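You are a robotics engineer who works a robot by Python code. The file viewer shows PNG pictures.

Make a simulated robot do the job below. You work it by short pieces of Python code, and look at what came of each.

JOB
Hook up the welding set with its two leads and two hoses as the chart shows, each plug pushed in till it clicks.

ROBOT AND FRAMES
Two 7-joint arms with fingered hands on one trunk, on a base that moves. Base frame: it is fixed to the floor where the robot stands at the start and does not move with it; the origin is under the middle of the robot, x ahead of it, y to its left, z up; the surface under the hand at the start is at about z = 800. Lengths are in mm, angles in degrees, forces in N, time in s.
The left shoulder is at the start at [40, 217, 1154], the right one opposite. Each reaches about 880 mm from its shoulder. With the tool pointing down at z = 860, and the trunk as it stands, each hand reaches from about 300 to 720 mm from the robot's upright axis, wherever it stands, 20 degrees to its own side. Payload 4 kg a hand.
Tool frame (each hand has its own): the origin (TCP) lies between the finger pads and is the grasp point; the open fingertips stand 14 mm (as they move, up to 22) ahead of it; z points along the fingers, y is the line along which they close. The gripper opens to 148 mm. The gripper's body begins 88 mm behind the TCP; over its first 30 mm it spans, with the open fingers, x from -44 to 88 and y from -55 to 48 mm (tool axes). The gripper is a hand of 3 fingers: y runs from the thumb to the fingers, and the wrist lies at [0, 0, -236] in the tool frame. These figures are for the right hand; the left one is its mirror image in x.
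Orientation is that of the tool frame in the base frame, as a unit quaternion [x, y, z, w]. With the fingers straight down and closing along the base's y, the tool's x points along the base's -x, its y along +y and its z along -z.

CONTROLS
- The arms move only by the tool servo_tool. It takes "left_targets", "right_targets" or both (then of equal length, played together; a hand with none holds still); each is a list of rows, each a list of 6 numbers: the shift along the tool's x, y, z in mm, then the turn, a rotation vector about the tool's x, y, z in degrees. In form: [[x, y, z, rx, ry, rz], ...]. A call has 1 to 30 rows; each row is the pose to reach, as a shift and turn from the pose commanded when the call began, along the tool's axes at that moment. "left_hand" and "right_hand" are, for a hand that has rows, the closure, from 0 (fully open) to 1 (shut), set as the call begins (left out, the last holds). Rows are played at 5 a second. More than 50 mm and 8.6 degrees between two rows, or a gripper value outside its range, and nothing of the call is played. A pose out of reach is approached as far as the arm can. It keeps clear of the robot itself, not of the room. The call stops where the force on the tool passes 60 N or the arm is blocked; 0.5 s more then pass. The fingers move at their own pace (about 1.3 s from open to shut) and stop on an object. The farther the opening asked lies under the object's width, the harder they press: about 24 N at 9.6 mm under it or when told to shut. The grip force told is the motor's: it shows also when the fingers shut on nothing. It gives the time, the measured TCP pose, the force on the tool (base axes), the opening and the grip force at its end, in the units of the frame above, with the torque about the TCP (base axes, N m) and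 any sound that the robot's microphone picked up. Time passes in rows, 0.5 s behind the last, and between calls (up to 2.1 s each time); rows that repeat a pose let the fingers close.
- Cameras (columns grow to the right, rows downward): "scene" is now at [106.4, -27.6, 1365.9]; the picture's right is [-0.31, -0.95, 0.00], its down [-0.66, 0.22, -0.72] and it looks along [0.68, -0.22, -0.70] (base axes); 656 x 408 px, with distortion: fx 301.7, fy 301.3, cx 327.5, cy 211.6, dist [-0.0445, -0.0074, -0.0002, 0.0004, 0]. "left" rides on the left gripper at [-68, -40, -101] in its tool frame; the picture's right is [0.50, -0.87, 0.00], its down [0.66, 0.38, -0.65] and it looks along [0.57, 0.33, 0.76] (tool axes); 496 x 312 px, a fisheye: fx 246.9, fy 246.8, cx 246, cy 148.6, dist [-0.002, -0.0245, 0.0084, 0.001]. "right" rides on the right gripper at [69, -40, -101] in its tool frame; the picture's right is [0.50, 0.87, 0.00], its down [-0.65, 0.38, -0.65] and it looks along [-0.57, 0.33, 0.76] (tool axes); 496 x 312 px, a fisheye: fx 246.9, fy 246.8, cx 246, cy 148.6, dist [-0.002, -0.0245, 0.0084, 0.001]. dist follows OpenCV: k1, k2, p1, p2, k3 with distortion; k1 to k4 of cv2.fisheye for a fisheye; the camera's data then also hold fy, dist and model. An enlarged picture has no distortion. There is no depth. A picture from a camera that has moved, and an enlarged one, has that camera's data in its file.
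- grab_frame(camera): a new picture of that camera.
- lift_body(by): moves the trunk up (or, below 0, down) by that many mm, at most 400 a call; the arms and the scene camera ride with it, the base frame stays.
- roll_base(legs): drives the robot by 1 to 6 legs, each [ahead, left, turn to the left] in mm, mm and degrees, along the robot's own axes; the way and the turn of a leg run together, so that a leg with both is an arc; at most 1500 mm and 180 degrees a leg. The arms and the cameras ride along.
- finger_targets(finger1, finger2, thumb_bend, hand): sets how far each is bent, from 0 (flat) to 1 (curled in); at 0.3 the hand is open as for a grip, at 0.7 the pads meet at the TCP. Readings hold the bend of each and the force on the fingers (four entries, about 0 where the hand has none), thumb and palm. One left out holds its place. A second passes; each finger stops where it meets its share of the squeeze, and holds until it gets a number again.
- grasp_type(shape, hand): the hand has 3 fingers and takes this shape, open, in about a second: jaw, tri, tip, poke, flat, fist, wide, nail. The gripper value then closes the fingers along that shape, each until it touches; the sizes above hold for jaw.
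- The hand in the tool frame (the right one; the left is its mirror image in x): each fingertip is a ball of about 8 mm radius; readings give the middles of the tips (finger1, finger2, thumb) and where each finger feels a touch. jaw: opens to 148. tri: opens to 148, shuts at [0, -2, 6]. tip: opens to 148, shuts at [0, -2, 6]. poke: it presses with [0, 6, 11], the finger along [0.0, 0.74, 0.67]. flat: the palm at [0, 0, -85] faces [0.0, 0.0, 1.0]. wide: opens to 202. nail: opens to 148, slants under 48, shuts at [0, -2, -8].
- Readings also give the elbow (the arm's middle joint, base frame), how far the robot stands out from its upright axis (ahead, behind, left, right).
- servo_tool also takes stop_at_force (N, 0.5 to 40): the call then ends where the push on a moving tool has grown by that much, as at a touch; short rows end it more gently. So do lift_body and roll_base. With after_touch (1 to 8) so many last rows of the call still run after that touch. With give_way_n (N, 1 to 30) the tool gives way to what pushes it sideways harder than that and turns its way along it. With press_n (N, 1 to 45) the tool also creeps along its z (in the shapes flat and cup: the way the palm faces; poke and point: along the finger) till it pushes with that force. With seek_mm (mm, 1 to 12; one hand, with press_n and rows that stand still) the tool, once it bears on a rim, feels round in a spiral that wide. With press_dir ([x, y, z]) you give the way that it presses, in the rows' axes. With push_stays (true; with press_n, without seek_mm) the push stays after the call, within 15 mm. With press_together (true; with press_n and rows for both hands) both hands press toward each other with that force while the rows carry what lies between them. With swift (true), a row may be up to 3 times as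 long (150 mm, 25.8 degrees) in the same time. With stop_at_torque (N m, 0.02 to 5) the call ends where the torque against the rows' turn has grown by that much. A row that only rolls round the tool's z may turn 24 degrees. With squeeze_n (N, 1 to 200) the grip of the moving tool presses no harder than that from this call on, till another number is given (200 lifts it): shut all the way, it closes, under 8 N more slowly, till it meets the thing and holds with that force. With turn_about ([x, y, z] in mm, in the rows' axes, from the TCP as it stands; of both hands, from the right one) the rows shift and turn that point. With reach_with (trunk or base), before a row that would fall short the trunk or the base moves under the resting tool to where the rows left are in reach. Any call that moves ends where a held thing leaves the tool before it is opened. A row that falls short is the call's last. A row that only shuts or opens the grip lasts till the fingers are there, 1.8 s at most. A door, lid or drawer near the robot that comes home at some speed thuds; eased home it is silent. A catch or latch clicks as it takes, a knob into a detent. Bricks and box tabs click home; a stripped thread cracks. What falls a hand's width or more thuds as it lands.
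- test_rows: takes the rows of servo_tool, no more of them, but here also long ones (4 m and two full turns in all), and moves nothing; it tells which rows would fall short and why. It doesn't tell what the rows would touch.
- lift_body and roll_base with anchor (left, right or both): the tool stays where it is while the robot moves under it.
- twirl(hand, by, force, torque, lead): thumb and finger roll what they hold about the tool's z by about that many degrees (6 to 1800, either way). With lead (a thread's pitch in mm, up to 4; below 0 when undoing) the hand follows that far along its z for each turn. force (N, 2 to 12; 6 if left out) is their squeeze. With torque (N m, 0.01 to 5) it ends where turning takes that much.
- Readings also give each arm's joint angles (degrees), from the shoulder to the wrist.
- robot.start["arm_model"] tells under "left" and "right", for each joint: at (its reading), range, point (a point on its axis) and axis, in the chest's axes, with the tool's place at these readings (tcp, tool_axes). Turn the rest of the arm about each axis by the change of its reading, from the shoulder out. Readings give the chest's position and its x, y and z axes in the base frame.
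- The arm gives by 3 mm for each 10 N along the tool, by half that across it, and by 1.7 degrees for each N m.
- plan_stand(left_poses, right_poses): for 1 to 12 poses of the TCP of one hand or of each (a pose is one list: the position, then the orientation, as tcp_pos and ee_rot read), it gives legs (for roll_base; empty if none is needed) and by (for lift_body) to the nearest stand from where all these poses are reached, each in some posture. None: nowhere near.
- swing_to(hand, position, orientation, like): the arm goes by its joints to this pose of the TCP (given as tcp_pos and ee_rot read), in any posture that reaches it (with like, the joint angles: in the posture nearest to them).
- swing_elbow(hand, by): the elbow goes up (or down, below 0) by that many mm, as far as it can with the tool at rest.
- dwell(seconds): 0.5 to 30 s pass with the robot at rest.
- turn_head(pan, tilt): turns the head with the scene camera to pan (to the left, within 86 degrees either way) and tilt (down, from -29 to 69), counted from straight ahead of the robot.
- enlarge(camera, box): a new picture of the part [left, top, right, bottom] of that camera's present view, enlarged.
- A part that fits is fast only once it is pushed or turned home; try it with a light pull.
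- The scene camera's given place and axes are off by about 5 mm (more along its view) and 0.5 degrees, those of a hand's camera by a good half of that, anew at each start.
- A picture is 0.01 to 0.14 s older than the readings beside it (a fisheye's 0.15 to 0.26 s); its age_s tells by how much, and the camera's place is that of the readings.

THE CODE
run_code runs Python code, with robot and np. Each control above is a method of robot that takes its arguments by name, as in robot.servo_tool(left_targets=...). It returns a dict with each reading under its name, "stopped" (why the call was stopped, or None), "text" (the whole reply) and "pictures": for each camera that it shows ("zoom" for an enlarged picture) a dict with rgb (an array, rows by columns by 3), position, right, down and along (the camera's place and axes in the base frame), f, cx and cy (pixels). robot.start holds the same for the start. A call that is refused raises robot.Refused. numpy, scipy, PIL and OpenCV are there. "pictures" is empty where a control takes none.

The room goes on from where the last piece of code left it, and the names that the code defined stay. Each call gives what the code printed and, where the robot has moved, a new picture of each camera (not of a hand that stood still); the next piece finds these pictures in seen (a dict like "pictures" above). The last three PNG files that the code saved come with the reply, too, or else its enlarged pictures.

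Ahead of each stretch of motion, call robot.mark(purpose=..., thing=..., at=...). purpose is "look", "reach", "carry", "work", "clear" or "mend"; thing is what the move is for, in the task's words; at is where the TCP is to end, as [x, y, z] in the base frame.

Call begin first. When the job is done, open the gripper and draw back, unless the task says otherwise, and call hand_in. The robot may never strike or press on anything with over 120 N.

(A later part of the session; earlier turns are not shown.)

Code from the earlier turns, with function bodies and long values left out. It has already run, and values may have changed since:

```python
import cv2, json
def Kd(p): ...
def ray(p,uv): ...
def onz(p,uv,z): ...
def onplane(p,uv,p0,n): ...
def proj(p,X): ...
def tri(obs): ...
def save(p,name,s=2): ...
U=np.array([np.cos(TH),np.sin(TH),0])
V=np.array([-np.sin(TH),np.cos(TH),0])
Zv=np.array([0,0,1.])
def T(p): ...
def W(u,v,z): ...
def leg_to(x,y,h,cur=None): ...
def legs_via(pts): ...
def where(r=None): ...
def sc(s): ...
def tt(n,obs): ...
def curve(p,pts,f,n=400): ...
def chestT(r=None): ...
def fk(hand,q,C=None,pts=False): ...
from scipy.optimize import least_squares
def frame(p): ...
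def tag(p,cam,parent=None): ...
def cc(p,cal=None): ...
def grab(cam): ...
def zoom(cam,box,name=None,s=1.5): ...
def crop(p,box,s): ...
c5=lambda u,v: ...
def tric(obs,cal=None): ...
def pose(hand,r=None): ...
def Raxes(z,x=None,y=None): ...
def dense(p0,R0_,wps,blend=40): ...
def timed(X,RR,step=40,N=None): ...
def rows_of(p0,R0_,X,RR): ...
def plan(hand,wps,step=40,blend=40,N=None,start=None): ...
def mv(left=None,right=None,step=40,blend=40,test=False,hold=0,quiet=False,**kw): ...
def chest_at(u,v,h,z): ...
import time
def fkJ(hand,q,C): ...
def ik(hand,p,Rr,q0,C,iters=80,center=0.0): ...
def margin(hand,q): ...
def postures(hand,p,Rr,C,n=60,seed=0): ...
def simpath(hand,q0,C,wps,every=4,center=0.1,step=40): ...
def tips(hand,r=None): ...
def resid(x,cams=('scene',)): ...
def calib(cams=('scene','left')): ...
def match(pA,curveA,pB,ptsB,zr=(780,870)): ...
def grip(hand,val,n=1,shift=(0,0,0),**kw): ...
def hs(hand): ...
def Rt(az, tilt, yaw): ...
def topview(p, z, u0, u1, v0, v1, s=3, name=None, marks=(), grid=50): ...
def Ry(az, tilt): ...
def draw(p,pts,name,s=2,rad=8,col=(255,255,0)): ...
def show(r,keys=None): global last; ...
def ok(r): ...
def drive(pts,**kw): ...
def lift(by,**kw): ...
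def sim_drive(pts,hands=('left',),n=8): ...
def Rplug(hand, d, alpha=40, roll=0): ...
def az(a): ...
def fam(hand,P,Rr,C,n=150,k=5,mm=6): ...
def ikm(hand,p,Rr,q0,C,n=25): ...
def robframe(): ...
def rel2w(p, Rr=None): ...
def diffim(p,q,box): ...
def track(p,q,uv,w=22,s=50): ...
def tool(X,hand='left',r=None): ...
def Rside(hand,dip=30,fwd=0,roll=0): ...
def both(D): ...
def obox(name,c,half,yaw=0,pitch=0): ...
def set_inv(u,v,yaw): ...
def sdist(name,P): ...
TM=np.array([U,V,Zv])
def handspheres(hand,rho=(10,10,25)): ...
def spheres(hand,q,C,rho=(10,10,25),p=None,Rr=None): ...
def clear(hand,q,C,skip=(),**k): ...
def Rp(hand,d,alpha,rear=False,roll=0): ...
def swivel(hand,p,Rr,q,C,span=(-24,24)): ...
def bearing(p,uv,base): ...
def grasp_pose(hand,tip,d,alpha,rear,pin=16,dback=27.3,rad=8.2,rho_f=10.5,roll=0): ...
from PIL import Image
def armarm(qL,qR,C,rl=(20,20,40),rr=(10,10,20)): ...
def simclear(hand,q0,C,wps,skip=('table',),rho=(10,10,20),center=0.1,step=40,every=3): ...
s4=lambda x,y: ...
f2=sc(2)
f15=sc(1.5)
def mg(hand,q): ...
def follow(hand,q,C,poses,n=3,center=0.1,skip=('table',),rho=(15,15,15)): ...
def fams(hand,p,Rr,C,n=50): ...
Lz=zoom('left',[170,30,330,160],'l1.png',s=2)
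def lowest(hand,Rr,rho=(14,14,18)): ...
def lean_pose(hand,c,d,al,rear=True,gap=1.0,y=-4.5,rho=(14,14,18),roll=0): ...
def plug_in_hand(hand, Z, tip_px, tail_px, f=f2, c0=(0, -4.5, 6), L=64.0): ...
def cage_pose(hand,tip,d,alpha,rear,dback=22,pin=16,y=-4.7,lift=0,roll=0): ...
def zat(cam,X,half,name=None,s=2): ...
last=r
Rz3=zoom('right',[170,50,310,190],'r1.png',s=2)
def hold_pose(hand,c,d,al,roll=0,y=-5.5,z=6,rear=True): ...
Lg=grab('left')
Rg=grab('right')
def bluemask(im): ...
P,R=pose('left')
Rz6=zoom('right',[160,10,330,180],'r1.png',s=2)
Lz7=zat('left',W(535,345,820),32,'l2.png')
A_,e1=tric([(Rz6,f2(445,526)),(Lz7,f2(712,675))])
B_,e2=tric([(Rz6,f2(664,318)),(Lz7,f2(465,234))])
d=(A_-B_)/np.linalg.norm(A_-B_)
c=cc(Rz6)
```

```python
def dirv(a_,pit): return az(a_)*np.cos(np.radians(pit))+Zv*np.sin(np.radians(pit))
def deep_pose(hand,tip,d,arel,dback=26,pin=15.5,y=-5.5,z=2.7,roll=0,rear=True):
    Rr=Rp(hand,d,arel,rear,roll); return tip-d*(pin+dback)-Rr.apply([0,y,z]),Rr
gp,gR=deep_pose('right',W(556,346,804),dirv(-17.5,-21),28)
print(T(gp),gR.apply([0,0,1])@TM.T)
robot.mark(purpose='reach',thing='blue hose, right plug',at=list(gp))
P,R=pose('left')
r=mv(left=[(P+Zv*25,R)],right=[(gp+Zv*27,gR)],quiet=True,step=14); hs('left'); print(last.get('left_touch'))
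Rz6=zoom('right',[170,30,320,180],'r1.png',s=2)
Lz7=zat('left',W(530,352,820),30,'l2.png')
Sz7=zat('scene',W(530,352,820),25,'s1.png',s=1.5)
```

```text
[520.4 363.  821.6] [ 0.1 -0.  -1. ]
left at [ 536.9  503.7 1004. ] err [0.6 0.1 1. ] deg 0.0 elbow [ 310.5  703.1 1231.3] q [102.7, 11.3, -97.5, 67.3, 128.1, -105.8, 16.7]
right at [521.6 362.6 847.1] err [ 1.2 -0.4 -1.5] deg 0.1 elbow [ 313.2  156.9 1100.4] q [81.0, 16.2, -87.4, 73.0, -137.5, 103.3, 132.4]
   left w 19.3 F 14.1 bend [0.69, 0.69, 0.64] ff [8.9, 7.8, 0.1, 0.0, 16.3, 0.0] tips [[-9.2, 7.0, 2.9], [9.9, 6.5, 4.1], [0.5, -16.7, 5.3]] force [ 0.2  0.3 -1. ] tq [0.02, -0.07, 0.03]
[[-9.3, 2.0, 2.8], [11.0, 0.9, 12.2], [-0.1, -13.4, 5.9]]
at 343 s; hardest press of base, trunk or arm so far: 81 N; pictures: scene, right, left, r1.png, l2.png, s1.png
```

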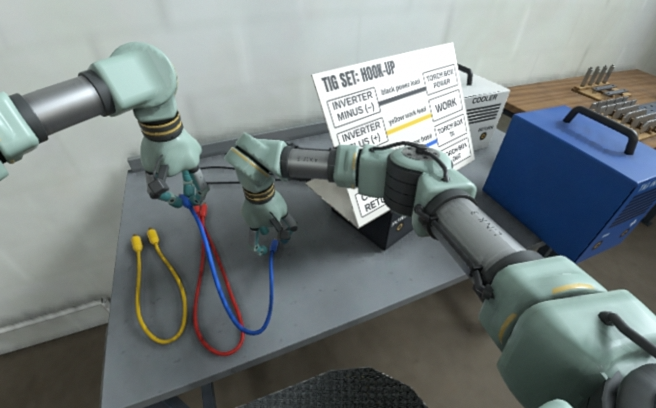

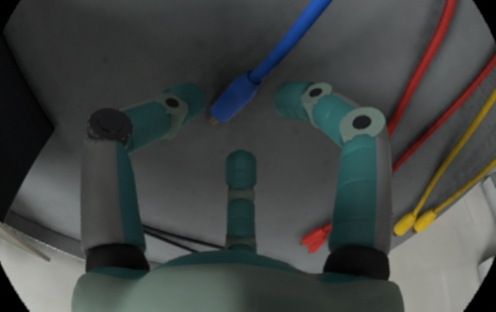

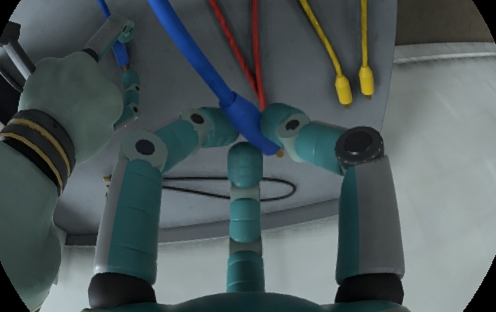

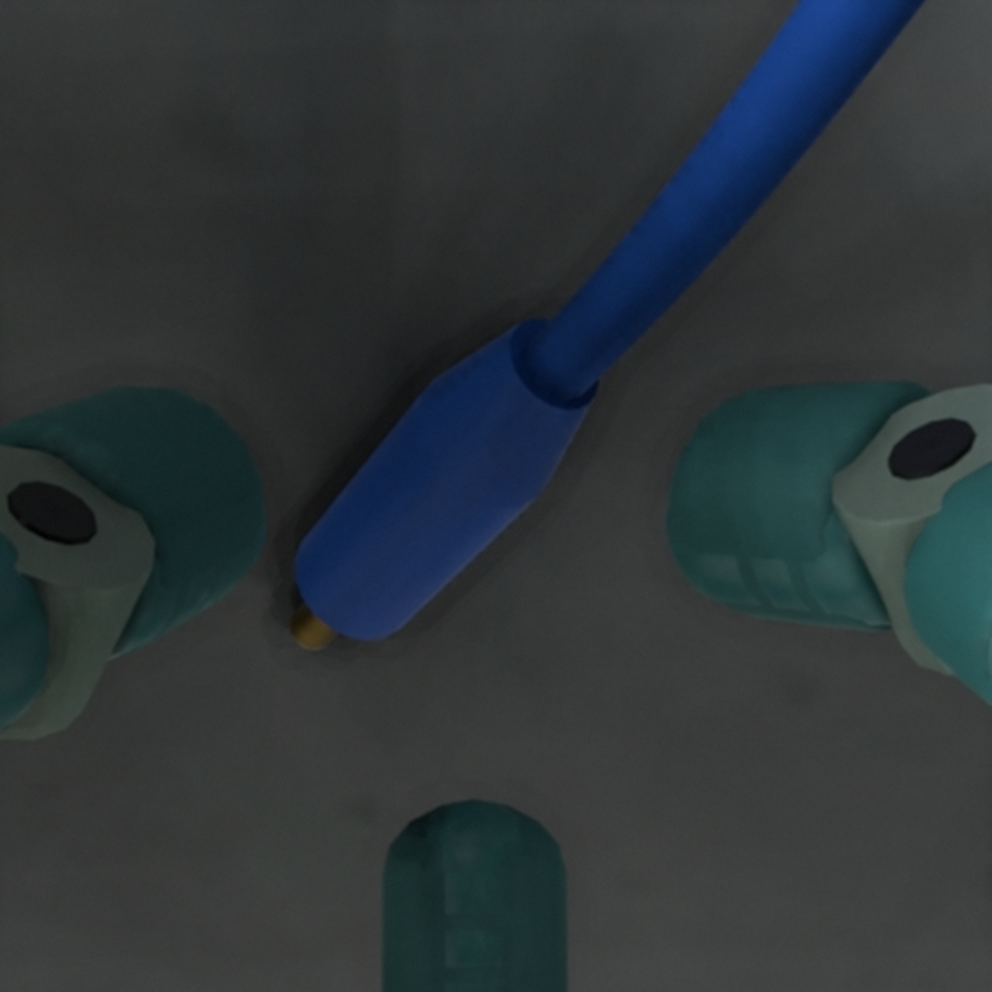

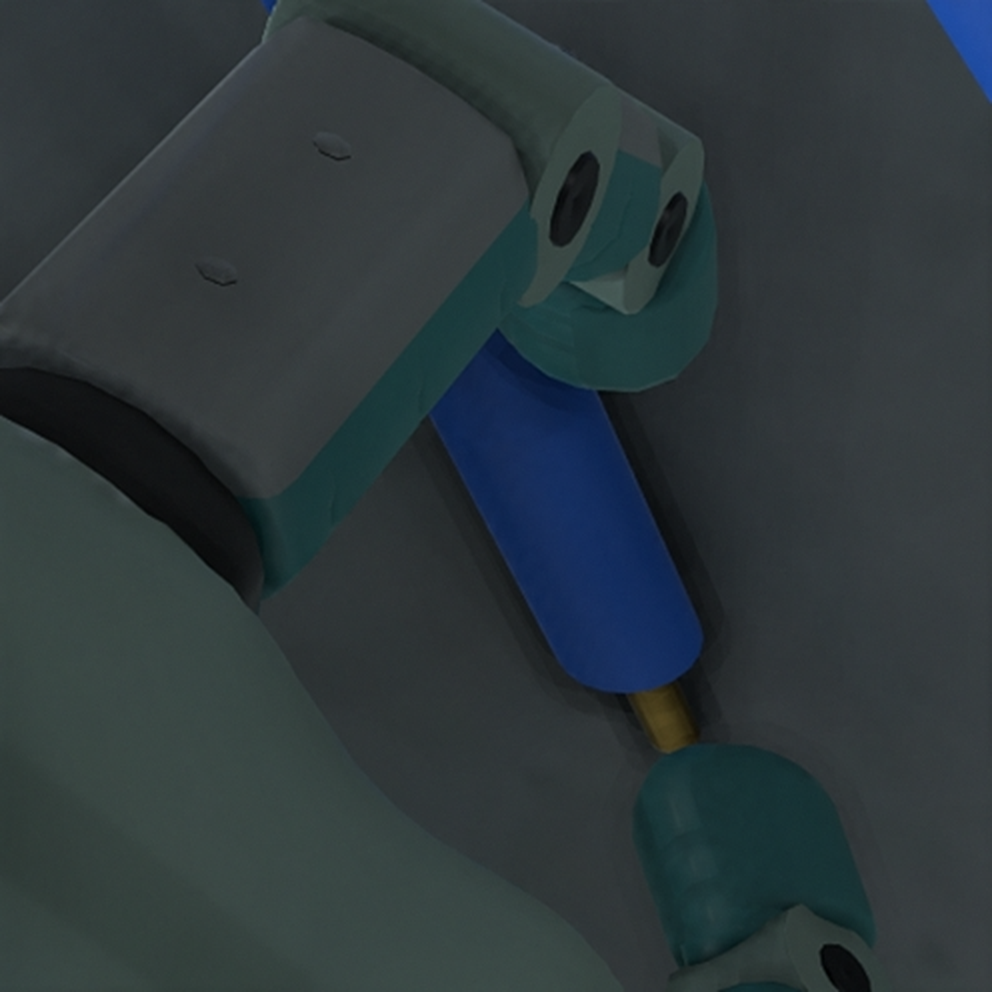

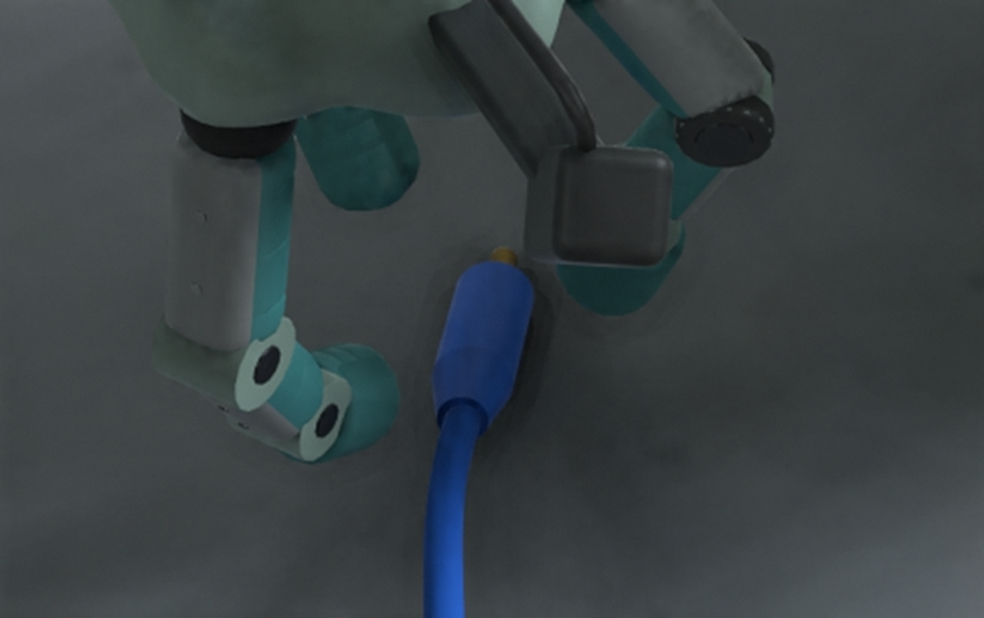

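```python
HOSE=dict(pin=15.5,rp=3.0,r=8.1,cyl=33,L=62.5,rt=5.6)
def overlay(Z,tip,d,name,G=HOSE,s=2,extra=()):
    c=cc(Z); im=cv2.resize(Z['rgb'],None,fx=s,fy=s,interpolation=cv2.INTER_CUBIC).copy()
    e1=np.cross(d,Zv); e1/=np.linalg.norm(e1); e2=np.cross(d,e1); th=np.linspace(0,2*np.pi,40)
    rings=[(tip-d*t,r_) for t,r_ in ((0,G['rp']),(G['pin'],G['r']),(G['pin']+G['cyl'],G['r']),(G['L'],G['rt']))]+list(extra)
    for X,r_ in rings:
        px=(proj(c,X+r_*(np.cos(th)[:,None]*e1+np.sin(th)[:,None]*e2))+.5)*s-.5
        cv2.polylines(im,[np.round(px*8).astype(np.int32)],True,(255,255,0),1,cv2.LINE_AA,3)
    Image.fromarray(im).save(name)
def rayv(Z,px):
    c=cc(Z); o=np.array(c['position']); X=onplane(c,px,o+np.array(c['along'])*100,np.array(c['along'])); return o,(X-o)/np.linalg.norm(X-o)
def tail_on_ray(Z,px,A,L,near=True):
    o,r_=rayv(Z,px); b=r_@(A-o); disc=b*b-((A-o)@(A-o)-L*L); return o+r_*(b-np.sqrt(max(disc,0))*(1 if near else -1))
A_=onz(cc(Rz6),f2(312,629),803.9); B_=tail_on_ray(Rz6,f2(555,363),A_,62.5); d=(A_-B_)/62.5
print(T(A_),T(B_),'pitch',np.degrees(np.arcsin(d[2])),'az',np.degrees(np.arctan2(d@V,d@U)))
print(tric([(Rz6,f2(312,629)),(Lz7,f2(679,741)),(Sz7,f15(504,256))])[0]@TM.T, tric([(Rz6,f2(555,363)),(Sz7,f15(463,417))])[0]@TM.T)
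overlay(Rz6,A_,d,'r1.png'); overlay(Lz7,A_,d,'l2.png')
```

```text
[558.  346.  803.9] [501.8 364.5 824. ] pitch -18.75817370018731 az -18.229181750541528
[554.9 345.2 808.4] [502.6 364.6 822.2]
at 343 s; hardest press of base, trunk or arm so far: 81 N; pictures: r1.png, l2.png
```

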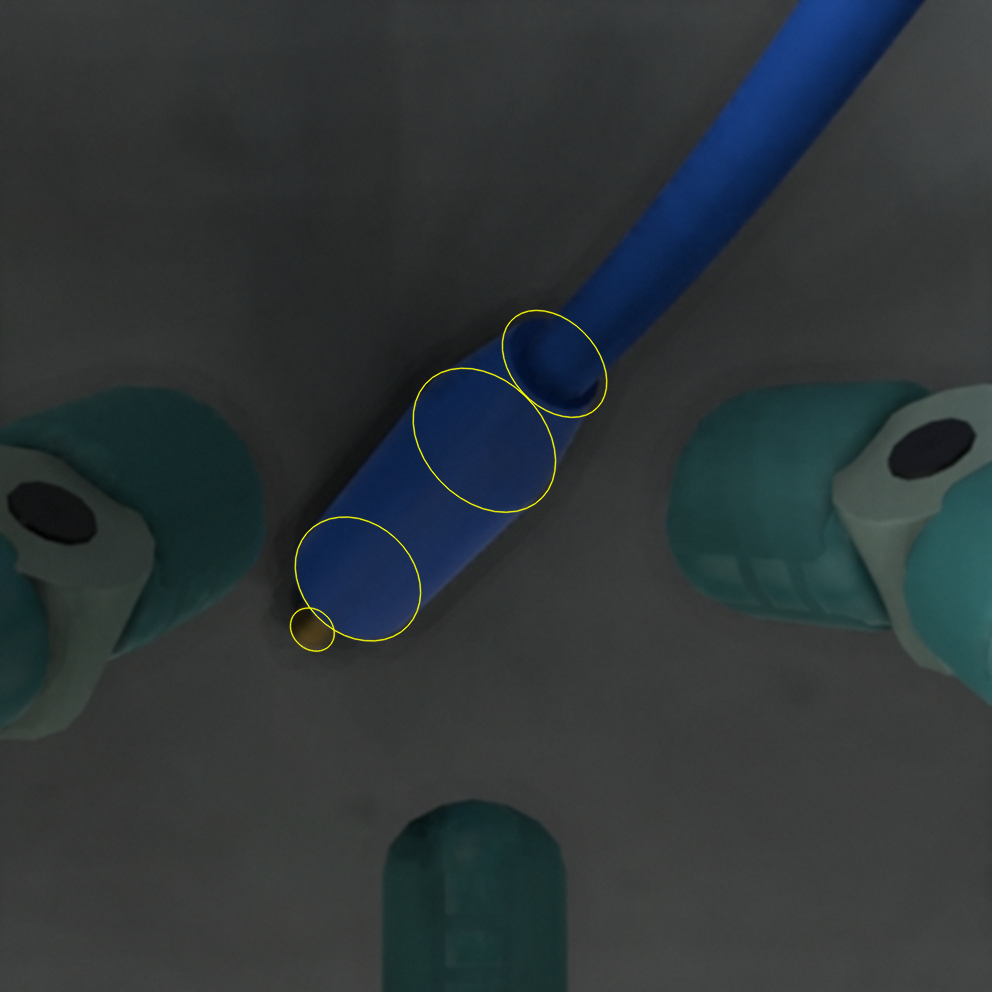

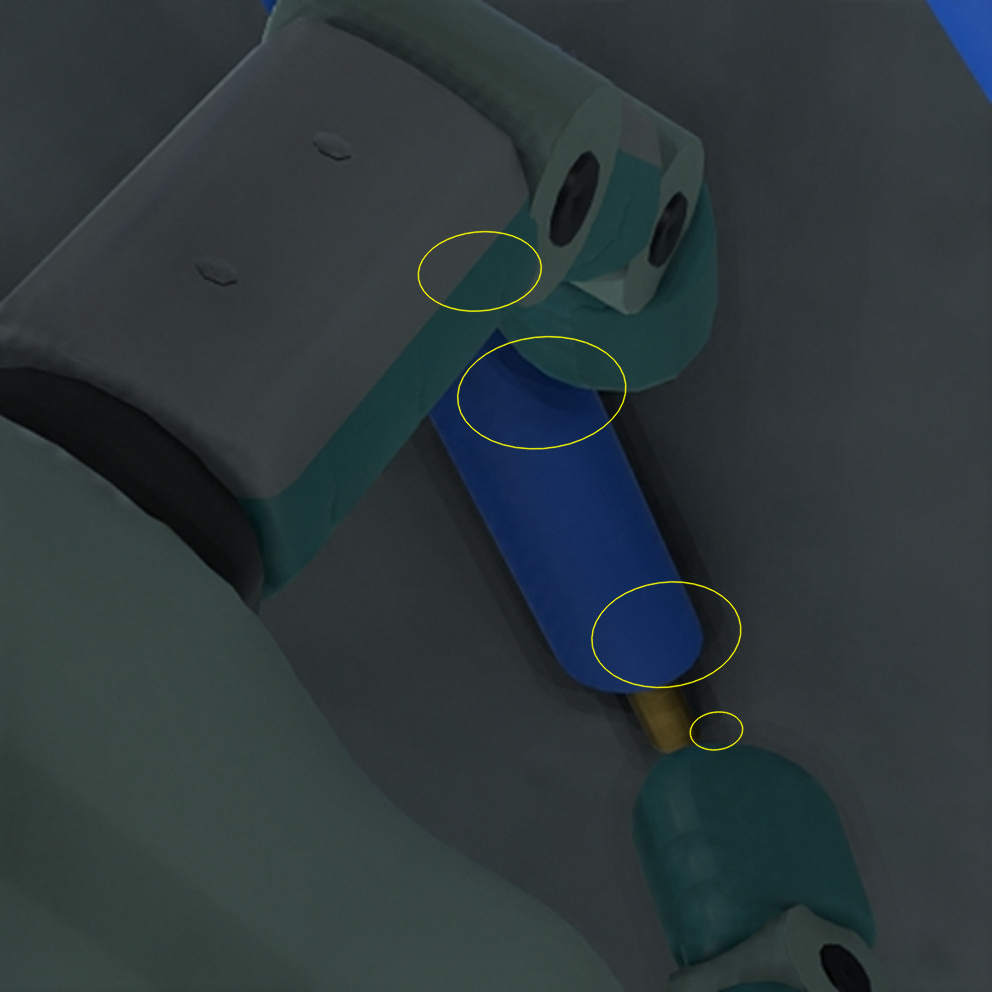

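```python
gp,gR=deep_pose('right',A_,d,28,dback=25.5)
print(T(gp),[T(gp+gR.apply(t))[2].round(1) for t in ([23.5,13.6,6],[-23.5,13.6,6],[0,-27,6])])
r=mv(right=[(gp+Zv*6,gR)],quiet=True,step=20,right_hand=0.73)
r=mv(right=[(gp,gR)],quiet=True,step=3,stop_at_force=2.5); print(r['stopped'],[T(x)[2].round(1) for x in tips('right')])
r=grip('right',1.0,n=1,squeeze_n=12); print(last.get('right_touch'),[T(x)[2].round(1) for x in tips('right')])
Rz7=zoom('right',[170,70,310,210],'r1.png',s=2)
Sz8=zat('scene',W(530,352,820),25,'s1.png',s=1.5)
```

```text
[522.4 363.5 819.7] [np.float64(810.1), np.float64(817.6), np.float64(813.8)]
right at [522.5 364.5 826.4] err [0.1 1.  0.7] deg 0.4 elbow [ 311.4  157.1 1091. ] q [78.8, 15.8, -88.0, 73.3, -140.4, 101.0, 135.8]
right at [521.3 362.4 818.9] err [-1.1 -1.1 -0.8] deg 0.3 elbow [ 305.9  156.9 1083.2] q [78.1, 16.0, -88.2, 73.8, -141.1, 100.3, 136.5]
None [np.float64(809.4), np.float64(816.8), np.float64(812.8)]
t 346.7 stopped: stopped in row 1 (left hand): the held thing left the tool; the commanded pose is now the measured one | base [-83. 445.] 0.0 | L [ 535.   502.6 1003.7] F [-0.6 -0.1  0.4] | R [521.3 362.2 818.8] F [-0.4 -0.  -0.3]
   > heard: thud
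   right w 19.5 F 8.6 bend [0.67, 0.69, 0.64] ff [4.8, 5.1, 0.0, 0.0, 8.3, 0.1] tips [[11.8, 7.9, 4.0], [-9.8, 8.2, 3.9], [0.3, -18.4, 5.2]] force [-0.4 -0.  -0.3] tq [-0.03, -0.04, -0.04]
[[10.2, 1.9, 1.7], [-9.0, 2.3, 4.7], [-1.7, -12.6, 5.3]] [np.float64(812.9), np.float64(816.5), np.float64(813.7)]
at 347 s; hardest press of base, trunk or arm so far: 81 N; pictures: scene, right, left, r1.png, s1.png
```

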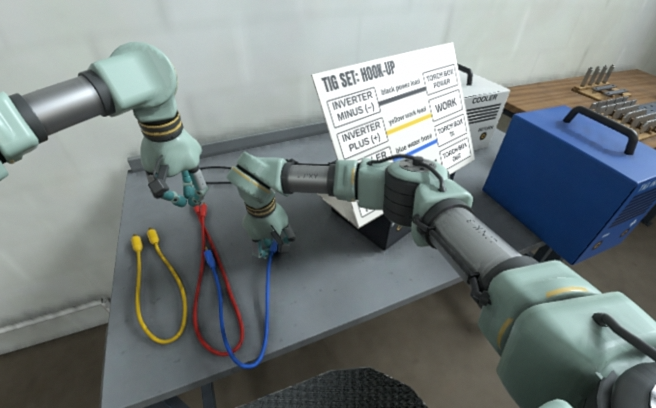

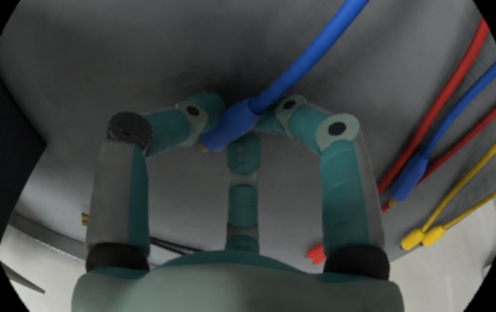

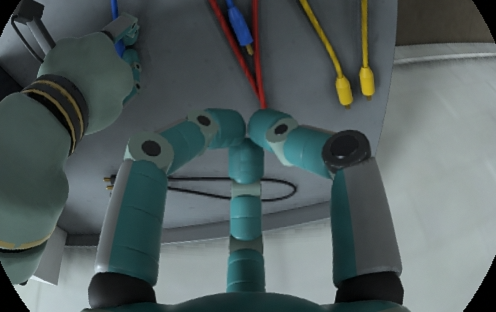

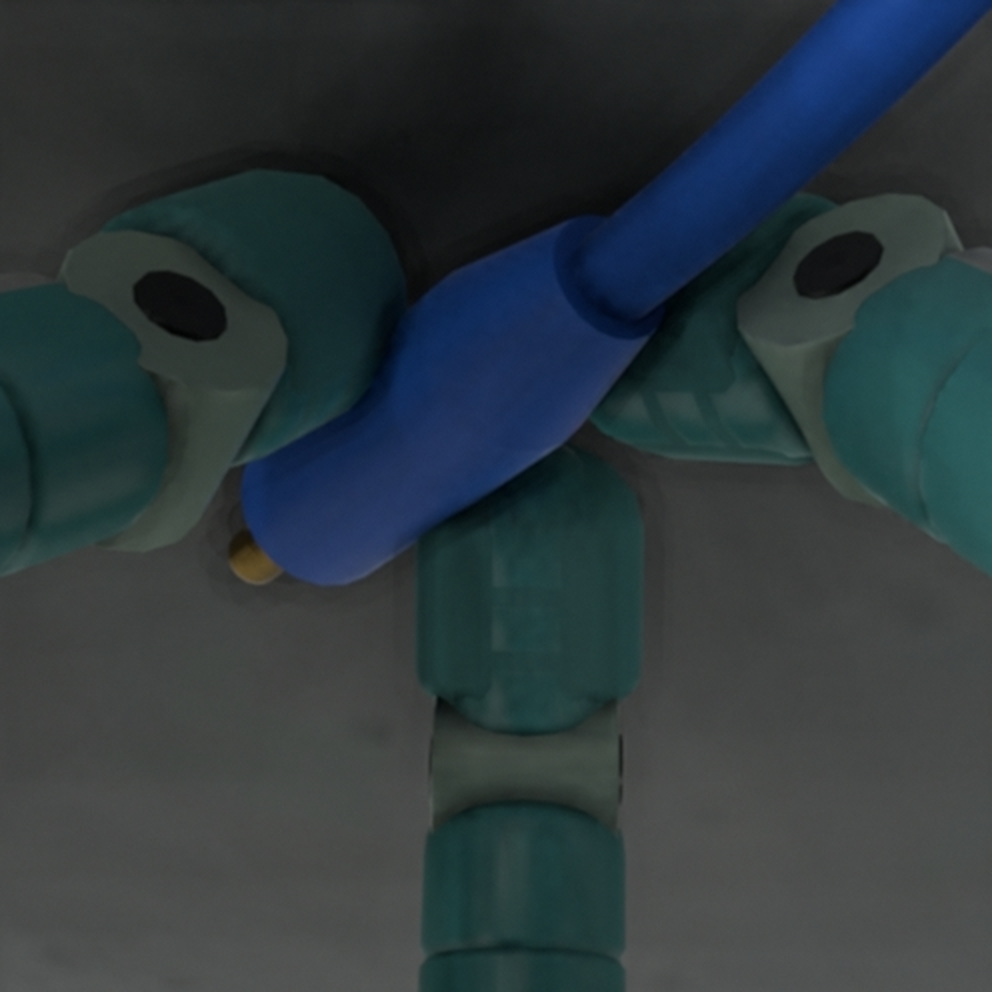

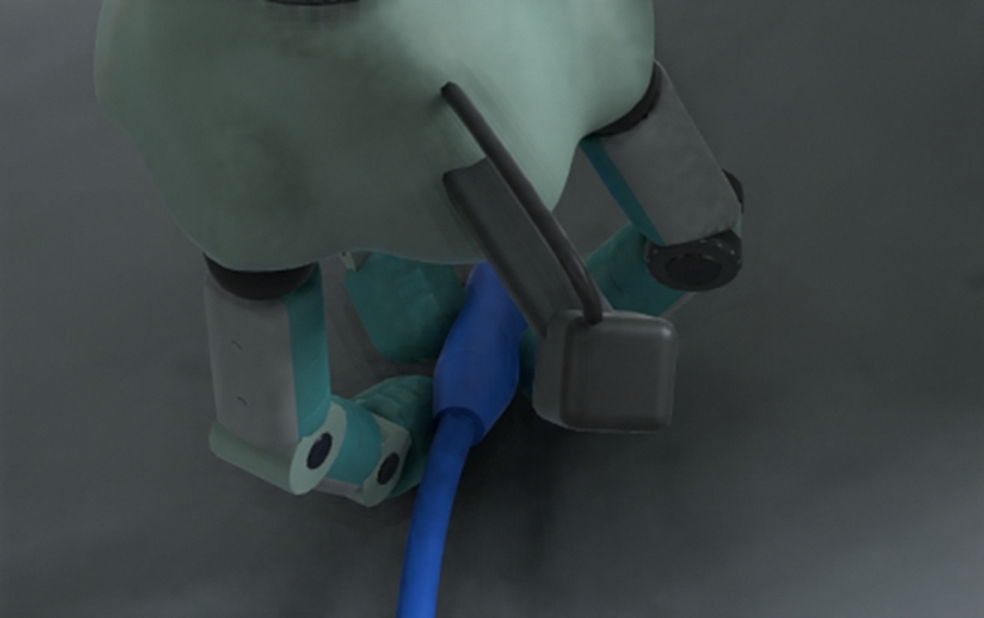

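```python
print(last['text'].split('right_tcp_pos')[0])
plug_in_hand('right',Rz7,(256,556),(612,277),c0=(0,-5.3,2.5),L=62.5)
Lz8=zoom('left',[195,0,285,90],'l1.png',s=2)
Rz8=zoom('right',[365,130,455,220],'r1.png',s=2)
Sz8=zoom('scene',[170,230,290,380],'s1.png',s=1.5)
```

```text
time_s: 346.7
left_tcp_pos: [661.4, 318.5, 1003.7]
left_ee_rot: [0.997, 0.004, 0.075, 0.001]
left_contact_force: [-0.6, 0.1, 0.4]
left_mean force: [0.05, -0.18, -0.59]
left_torque: [0.01, 0.02, 0.0]
left_grip_width: 5.0
left_grip_force: 0.1
left_shape: jaw
left_bend: [0.69, 0.69, 0.69]
left_finger forces: [0.0, 0.1, 0.1, 0.0, 0.0, 0.0]
left_fingertips: [[-9.0, 4.9, 5.4], [9.1, 5.1, 7.0], [0.6, -10.0, 5.5]]
left_joint angles: [102.7, 11.3, -97.5, 67.4, 128.3, -105.8, 16.8]
left_elbow: [507.8, 577.7, 1232.7]

(np.float64(0.0), [-37.7, -9.0, 18.6], 'a_rel 23', 'yaw -5', 'pitch -14', 'back 41.2')
(np.float64(0.0), [-37.7, -9.0, 18.6], 'a_rel 23', 'yaw -5', 'pitch -14', 'back 41.2')
(np.float64(0.0), [-37.7, -9.0, 18.6], 'a_rel 23', 'yaw -5', 'pitch -14', 'back 41.2')
at 347 s; hardest press of base, trunk or arm so far: 81 N; pictures: l1.png, r1.png, s1.png
```

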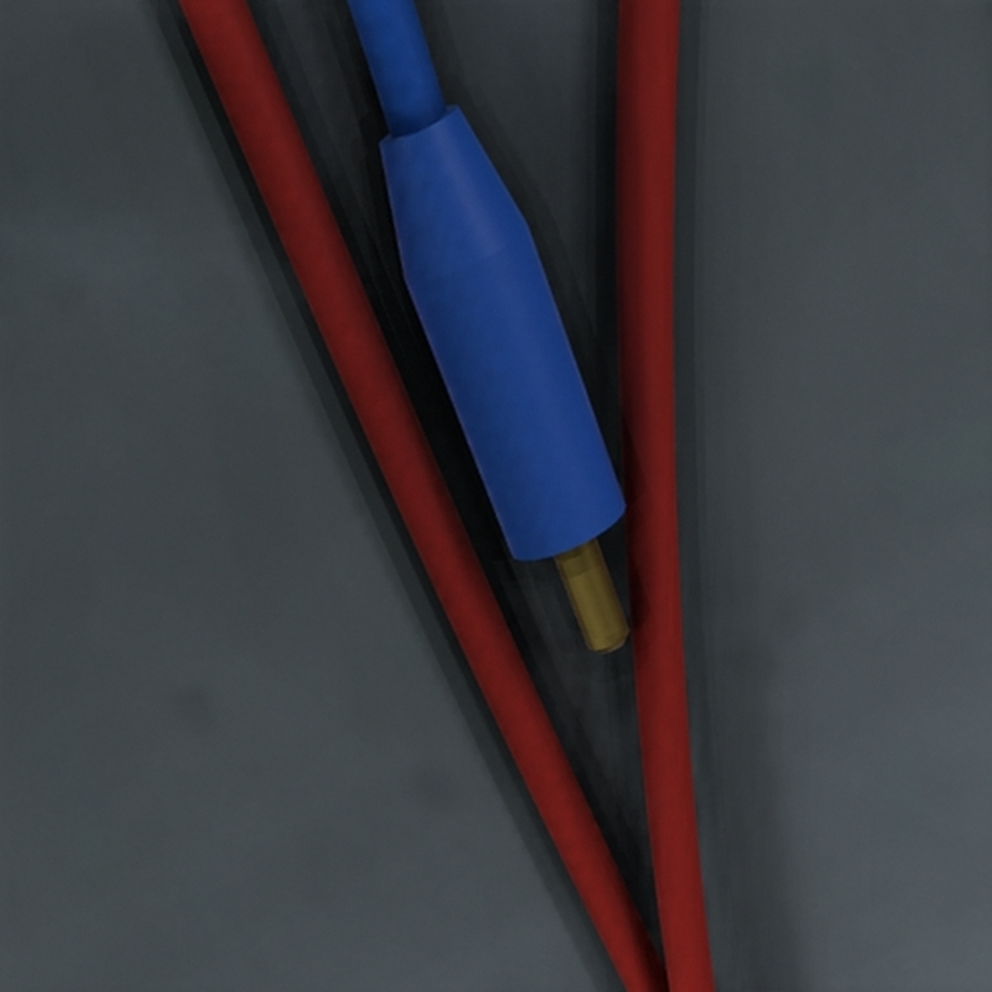

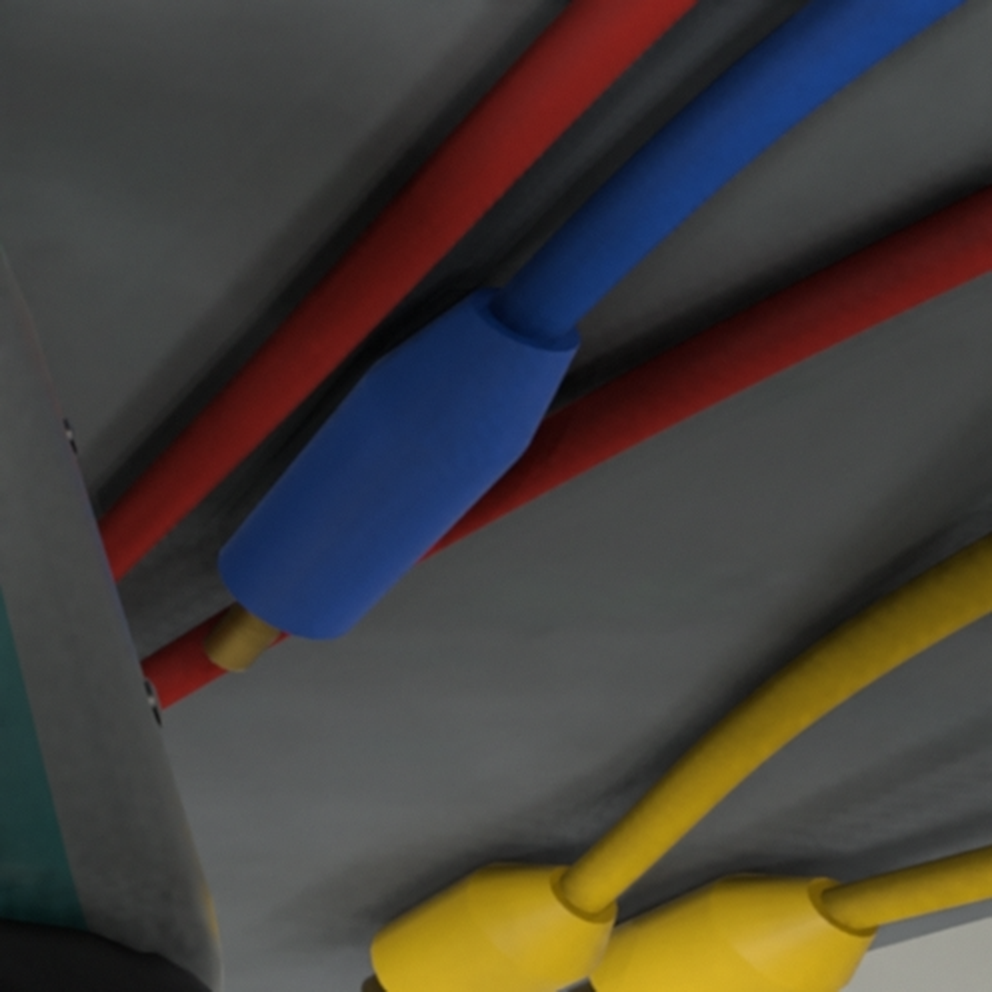

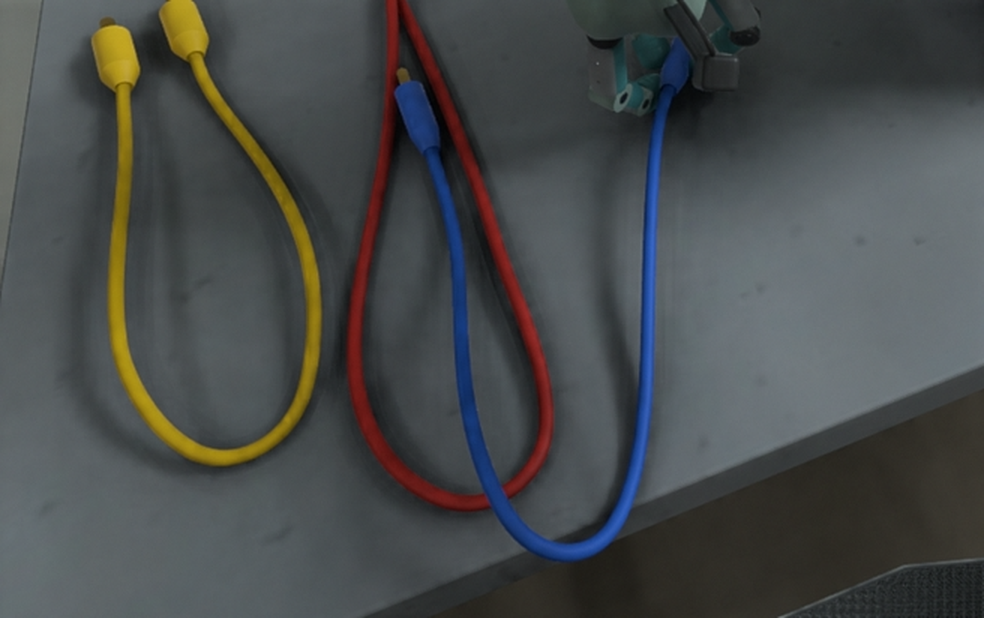

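```python
def classes(im,col):
    im=cv2.GaussianBlur(im,(0,0),1.0).astype(float); r,g,b=im[...,0],im[...,1],im[...,2]; s=r+g+b+1e-6
    brass=((r-b)/s>0.14)&((r-g)/s<0.16)&((g-b)/s>0.08)
    if col=='blue': m=((b-g)/s>0.14)
    elif col=='red': m=((r-g)/s>0.22)
    elif col=='yellow': m=((r-b)/s>0.25)&((r-g)/s<0.14)
    else: m=s<np.median(s)*0.55
    sat=(im.max(2)-im.min(2))/s
    bg=(sat<0.075)&~m
    return m|brass,bg
def edge_rays(Z,col,n=300,roi=None,anybg=False):
    m,bg=classes(Z['rgb'],col); m=cv2.morphologyEx(m.astype(np.uint8),cv2.MORPH_OPEN,np.ones((3,3),np.uint8))
    e=(m>0)&(cv2.erode(m,np.array([[0,1,0],[1,1,1],[0,1,0]],np.uint8))==0)
    nb=cv2.boxFilter(bg.astype(np.float32),-1,(9,9))>0.2
    e&=nb; e[:3]=e[-3:]=False; e[:,:3]=e[:,-3:]=False
    ys,xs=np.where(e); k=np.linspace(0,len(xs)-1,min(n,len(xs))).astype(int); px=np.c_[xs[k],ys[k]].astype(float)
    c=cc(Z); o=np.array(c['position']); D=np.array([rayv(Z,p_)[1] for p_ in px]); return o,D,px
def prof_sdf(t,rho,G):
    Pp=np.array([[0,0],[0,G['rp']-.6],[.8,G['rp']],[G['pin'],G['rp']],[G['pin'],G['r']],[G['pin']+G['cyl'],G['r']],[G['L'],G['rt']],[G['L'],0]])
    dm=np.full(t.shape,1e9)
    for a_,b_ in zip(Pp[:-1],Pp[1:]):
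        e=b_-a_; h=np.clip(((t-a_[0])*e[0]+(rho-a_[1])*e[1])/(e@e),0,1); dm=np.minimum(dm,np.hypot(t-a_[0]-h*e[0],rho-a_[1]-h*e[1]))
    rad=np.where(t<G['pin'],G['rp'],np.interp(t,[G['pin']+G['cyl'],G['L']],[G['r'],G['rt']])); ins=(t>0)&(t<G['L'])&(rho<rad)
    return np.where(ins,-dm,dm)
def ray_sd(o,D,tip,d,G):
    mid=tip-d*G['L']/2; s0=D@(mid-o); S=s0[:,None]+np.arange(-42,42,.5)[None]; X=o+D[:,None]*S[...,None]-tip
    t=-(X@d); rho=np.sqrt(np.maximum((X*X).sum(-1)-t*t,0)); sd=prof_sdf(t,rho,G); i=sd.argmin(1); j=np.arange(len(D))
    return sd[j,i],t[j,i]
def fit_plug(views,col,tip,d,G=HOSE,prior=None,geo=(),name=None,gate=(4,2,1.2)):
    E=[edge_rays(Z,col) for Z in views]; G=dict(G); d=d/np.linalg.norm(d)
    for gt in gate:
        e1=np.cross(d,Zv); e1/=np.linalg.norm(e1); e2=np.cross(d,e1); keep=[]
        for o,D,px in E:
            sd,t=ray_sd(o,D,tip,d,G); keep.append((np.abs(sd)<gt)&(t<G['L']-2))
        def un(x):
            dd=d+e1*x[3]/50+e2*x[4]/50; g=dict(G); g.update({k:G[k]+x[5+i] for i,k in enumerate(geo)}); return tip+x[:3],dd/np.linalg.norm(dd),g
        def res_(x):
            A,dd,g=un(x); out=[ray_sd(o,D[k],A,dd,g)[0] for (o,D,px),k in zip(E,keep)]
            if prior: out.append(np.atleast_1d(prior(A,dd)))
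            return np.concatenate(out)
        s=least_squares(res_,np.zeros(5+len(geo)),loss='soft_l1',f_scale=.15,diff_step=None,x_scale=1.0,max_nfev=25,jac='3-point' if False else (lambda x:np.array([(res_(x+.05*e)-res_(x-.05*e))/.1 for e in np.eye(len(x))]).T))
        tip,d,G=un(s.x)
    print('fit n',[int(k.sum()) for k in keep],'rms %.2f'%np.sqrt(np.mean(s.fun**2)),'tip',T(tip),'az %.1f pitch %.1f'%(np.degrees(np.arctan2(d@V,d@U)),np.degrees(np.arcsin(d[2]))),{k:round(G[k],2) for k in geo})
    if name:
        Z=dict(views[0]); im=Z['rgb'].copy()
        for x,y in E[0][2][keep[0]].astype(int): im[y,x]=(255,0,255)
        Z['rgb']=im; overlay(Z,tip,d,name,G)
    return tip,d,G
def inhand(hand,tip,d,r=None):
    P,R=pose(hand,r); t=R.inv().apply(tip-P); dt=R.inv().apply(d); c=t-dt*(t[0]/dt[0])
    print('  in hand: tip',t,'a_rel %.1f yaw %.1f'%(np.degrees(np.arcsin(dt[2])),np.degrees(np.arctan2(dt[1],abs(dt[0])))),'axis at x=0',c,'tip ahead %.1f'%np.linalg.norm(t-c)); return t,dt
t0=time.time()
tp_,d_,G_=fit_plug([Rz3],'blue',W(573.7,332.8,809),az(-13.6),prior=lambda A,d:[5*(A[2]-808.9),200*d[2]],geo=('pin','rp','r','cyl','L','rt'),name='r1.png'); print(time.time()-t0)
tp_,d_,G2=fit_plug([Lz],'blue',W(568.6,390.3,809),az(15),prior=lambda A,d:[5*(A[2]-808.9),200*d[2]],geo=('pin','rp','r','cyl','L','rt'),name='l1.png')
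```

```text
fit n [179] rms 0.09 tip [574.1 332.2 808.9] az -14.1 pitch -0.0 {'pin': np.float64(16.05), 'rp': np.float64(2.61), 'r': np.float64(7.85), 'cyl': np.float64(33.05), 'L': np.float64(63.59), 'rt': np.float64(4.85)}
6.5399274826049805
fit n [130] rms 0.09 tip [569.4 390.4 808.9] az 15.4 pitch 0.0 {'pin': np.float64(16.06), 'rp': np.float64(2.56), 'r': np.float64(8.08), 'cyl': np.float64(33.0), 'L': np.float64(62.9), 'rt': np.float64(5.6)}
at 347 s; hardest press of base, trunk or arm so far: 81 N; pictures: r1.png, l1.png
```

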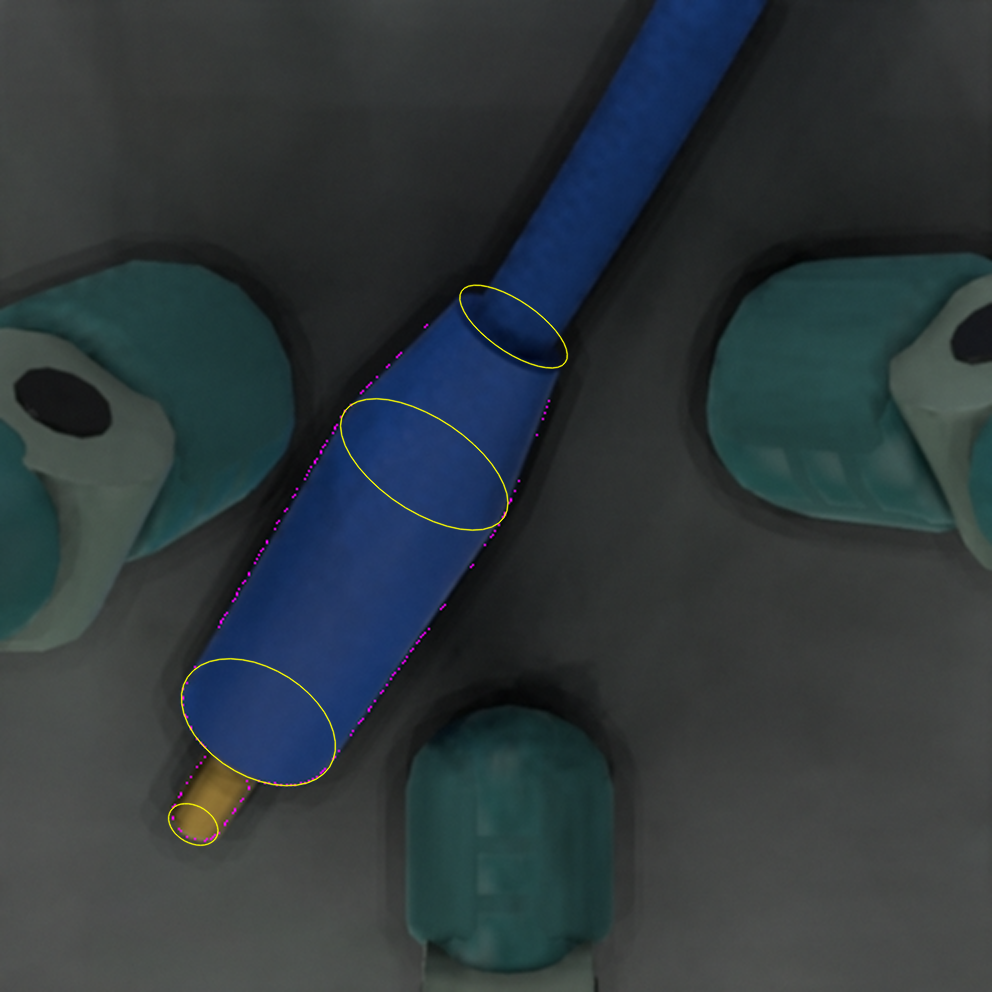

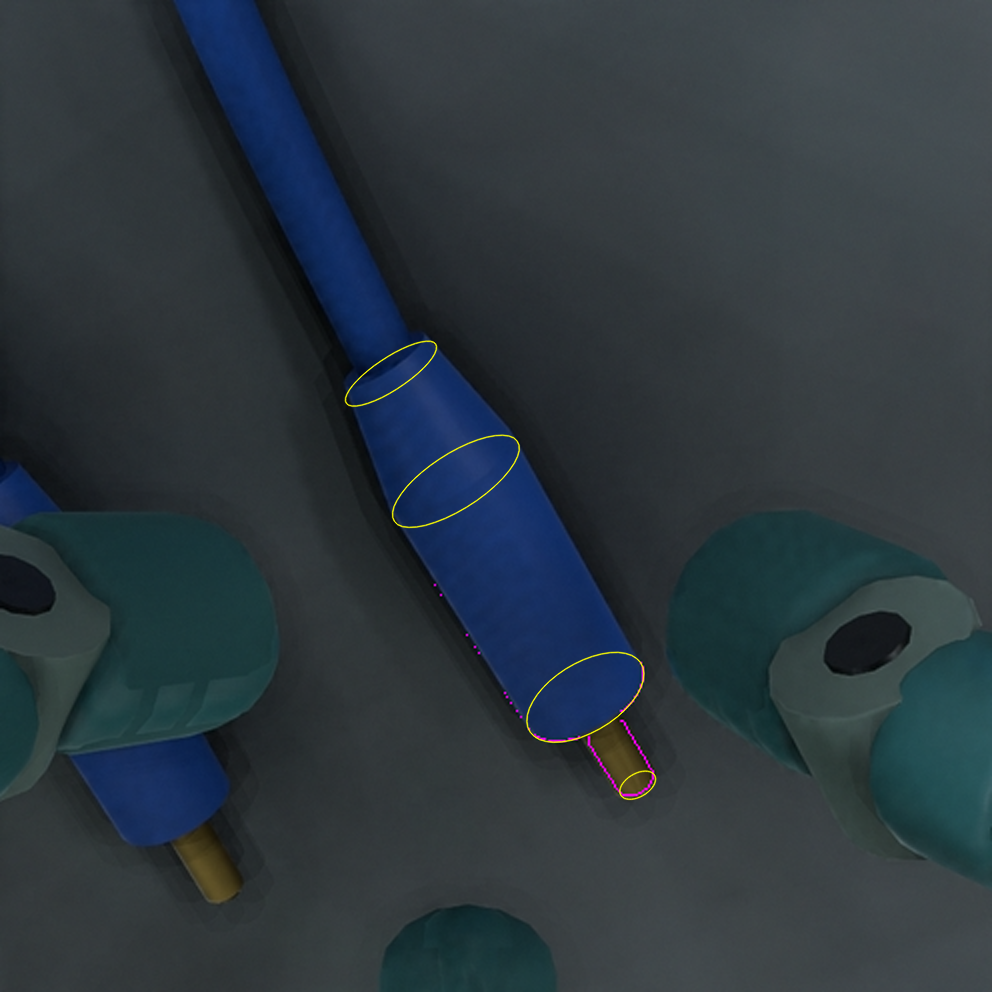

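```python
HOSE=dict(pin=16.0,rp=2.7,r=7.95,cyl=33.2,L=63.6,rt=4.9)
def classes(im,col):
    im=cv2.GaussianBlur(im,(0,0),1.0).astype(float); r,g,b=im[...,0],im[...,1],im[...,2]; s=r+g+b+1e-6
    brass=((r-b)/s>0.12)&((r-g)/s<0.16)&((g-b)/s>0.07)
    if col=='blue': m=((b-g)/s>0.14)
    elif col=='red': m=((r-g)/s>0.22)
    elif col=='yellow': m=((r-b)/s>0.25)&((r-g)/s<0.14)
    else: m=s<np.median(s)*0.55
    m=m|brass
    return m,((g-r)/s<0.115)&~m
def pts_prior(Z,L,px_tail=None,px_tip=None,w=4,f=f2):
    def pr(A,d):
        out=[]
        for px,X in ((px_tail,A-d*L),(px_tip,A)):
            if px is not None: o,r_=rayv(Z,f(*px)); v_=X-o; out+=list(w*(v_-r_*(v_@r_)))
        return out
    return pr
P,R=pose('right')
for ar in (15,30):
    dt=np.array([-np.cos(np.radians(ar)),-.08,np.sin(np.radians(ar))]); d0=R.apply(dt); t0_=P+R.apply([0,-5.3,2.5])+d0*41
    tB,dB,_=fit_plug([Rz7],'blue',t0_,d0,G=HOSE,prior=pts_prior(Rz7,63.6,(612,277)),name='r1.png'); inhand('right',tB,dB)
```

```text
fit n [148] rms 0.26 tip [558.4 340.1 805.4] az -23.9 pitch -13.1 {}
  in hand: tip [-39.5  -9.2  20.2] a_rel 22.5 yaw -5.7 axis at x=0 [ 0.  -5.3  3.8] tip ahead 42.9
fit n [150] rms 0.28 tip [558.2 340.  805.5] az -24.0 pitch -13.1 {}
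  in hand: tip [-39.3  -9.3  20.1] a_rel 22.5 yaw -5.8 axis at x=0 [ 0.  -5.3  3.7] tip ahead 42.8
at 347 s; hardest press of base, trunk or arm so far: 81 N; pictures: r1.png
```

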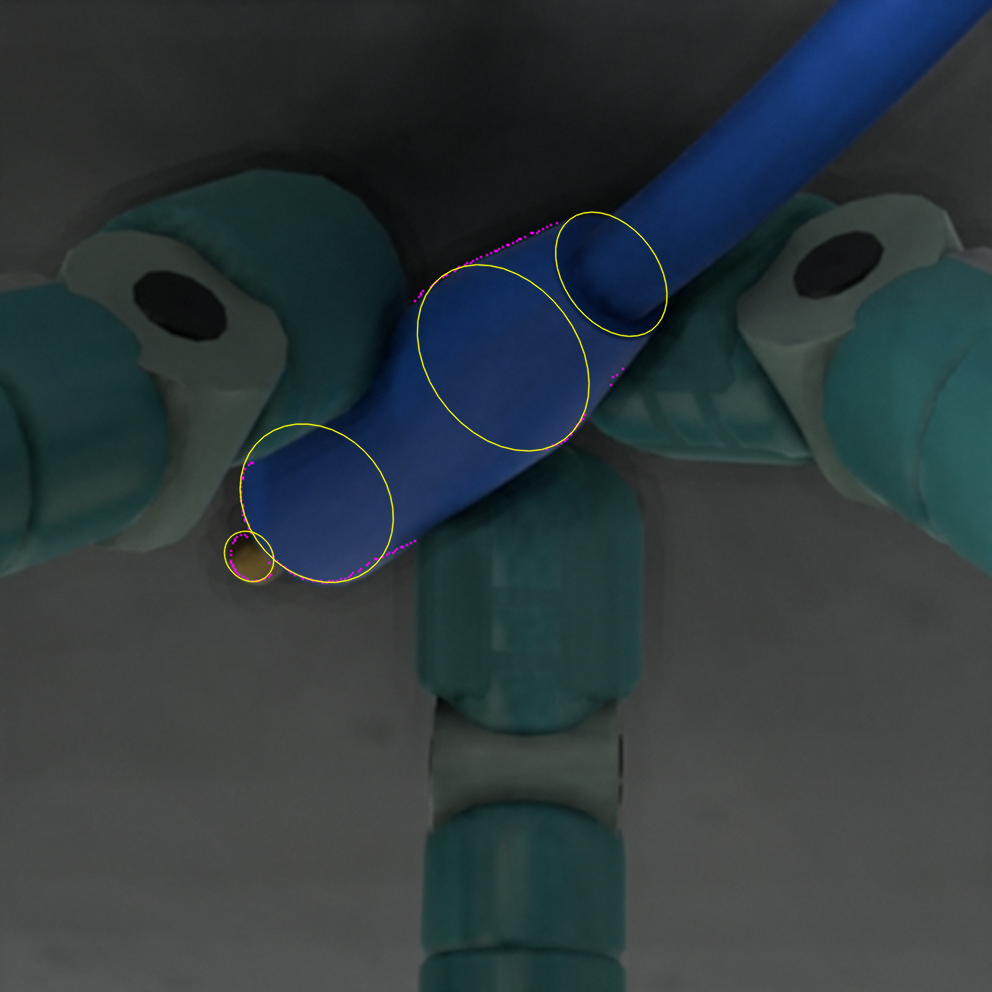

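```python
P,R=pose('right')
robot.mark(purpose='mend',thing='blue hose, left plug',at=list(P+Zv*190))
r=mv(right=[(P+Zv*45,R)],quiet=True,step=12,squeeze_n=16); hs('right'); print(last.get('right_touch'))
Rz9=zoom('right',[170,70,310,210],None)
def refit(hand,Z,t_tool,d_tool,col='blue',G=None,name=None,**kw):
    P,R=pose(hand); tp,dd,_=fit_plug([Z],col,P+R.apply(t_tool),R.apply(d_tool),G=G or HOSE,name=name,**kw); return inhand(hand,tp,dd)
tBt,dBt=np.array([-39.4,-9.2,20.1]),np.array([-0.919,-0.092,0.383])
refit('right',Rz9,tBt,dBt,name='r1.png');
```

```text
right at [519.6 363.  864.7] err [-1.7  0.8  0.9] deg 0.2 elbow [ 314.   148.4 1111.7] q [82.7, 16.9, -87.9, 76.6, -139.3, 104.6, 135.7]
   right w 19.7 F 10.8 bend [0.68, 0.69, 0.64] ff [7.2, 8.0, 0.1, 0.0, 13.9, 0.1] tips [[11.5, 6.4, 3.8], [-9.8, 7.0, 4.4], [0.3, -18.4, 5.2]] force [ 0.1 -0.3 -0.7] tq [-0.03, 0.01, -0.01]
[[9.6, 1.8, 2.8], [-9.5, 0.1, 5.2], [-1.2, -14.5, 5.3]]
fit n [158] rms 0.27 tip [560.2 340.2 848.5] az -24.0 pitch -11.6 {}
  in hand: tip [-42.4  -8.9  23.5] a_rel 21.0 yaw -5.9 axis at x=0 [ 0.  -4.5  7.1] tip ahead 45.7
at 349 s; hardest press of base, trunk or arm so far: 81 N; pictures: scene, right, left, r1.png
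```

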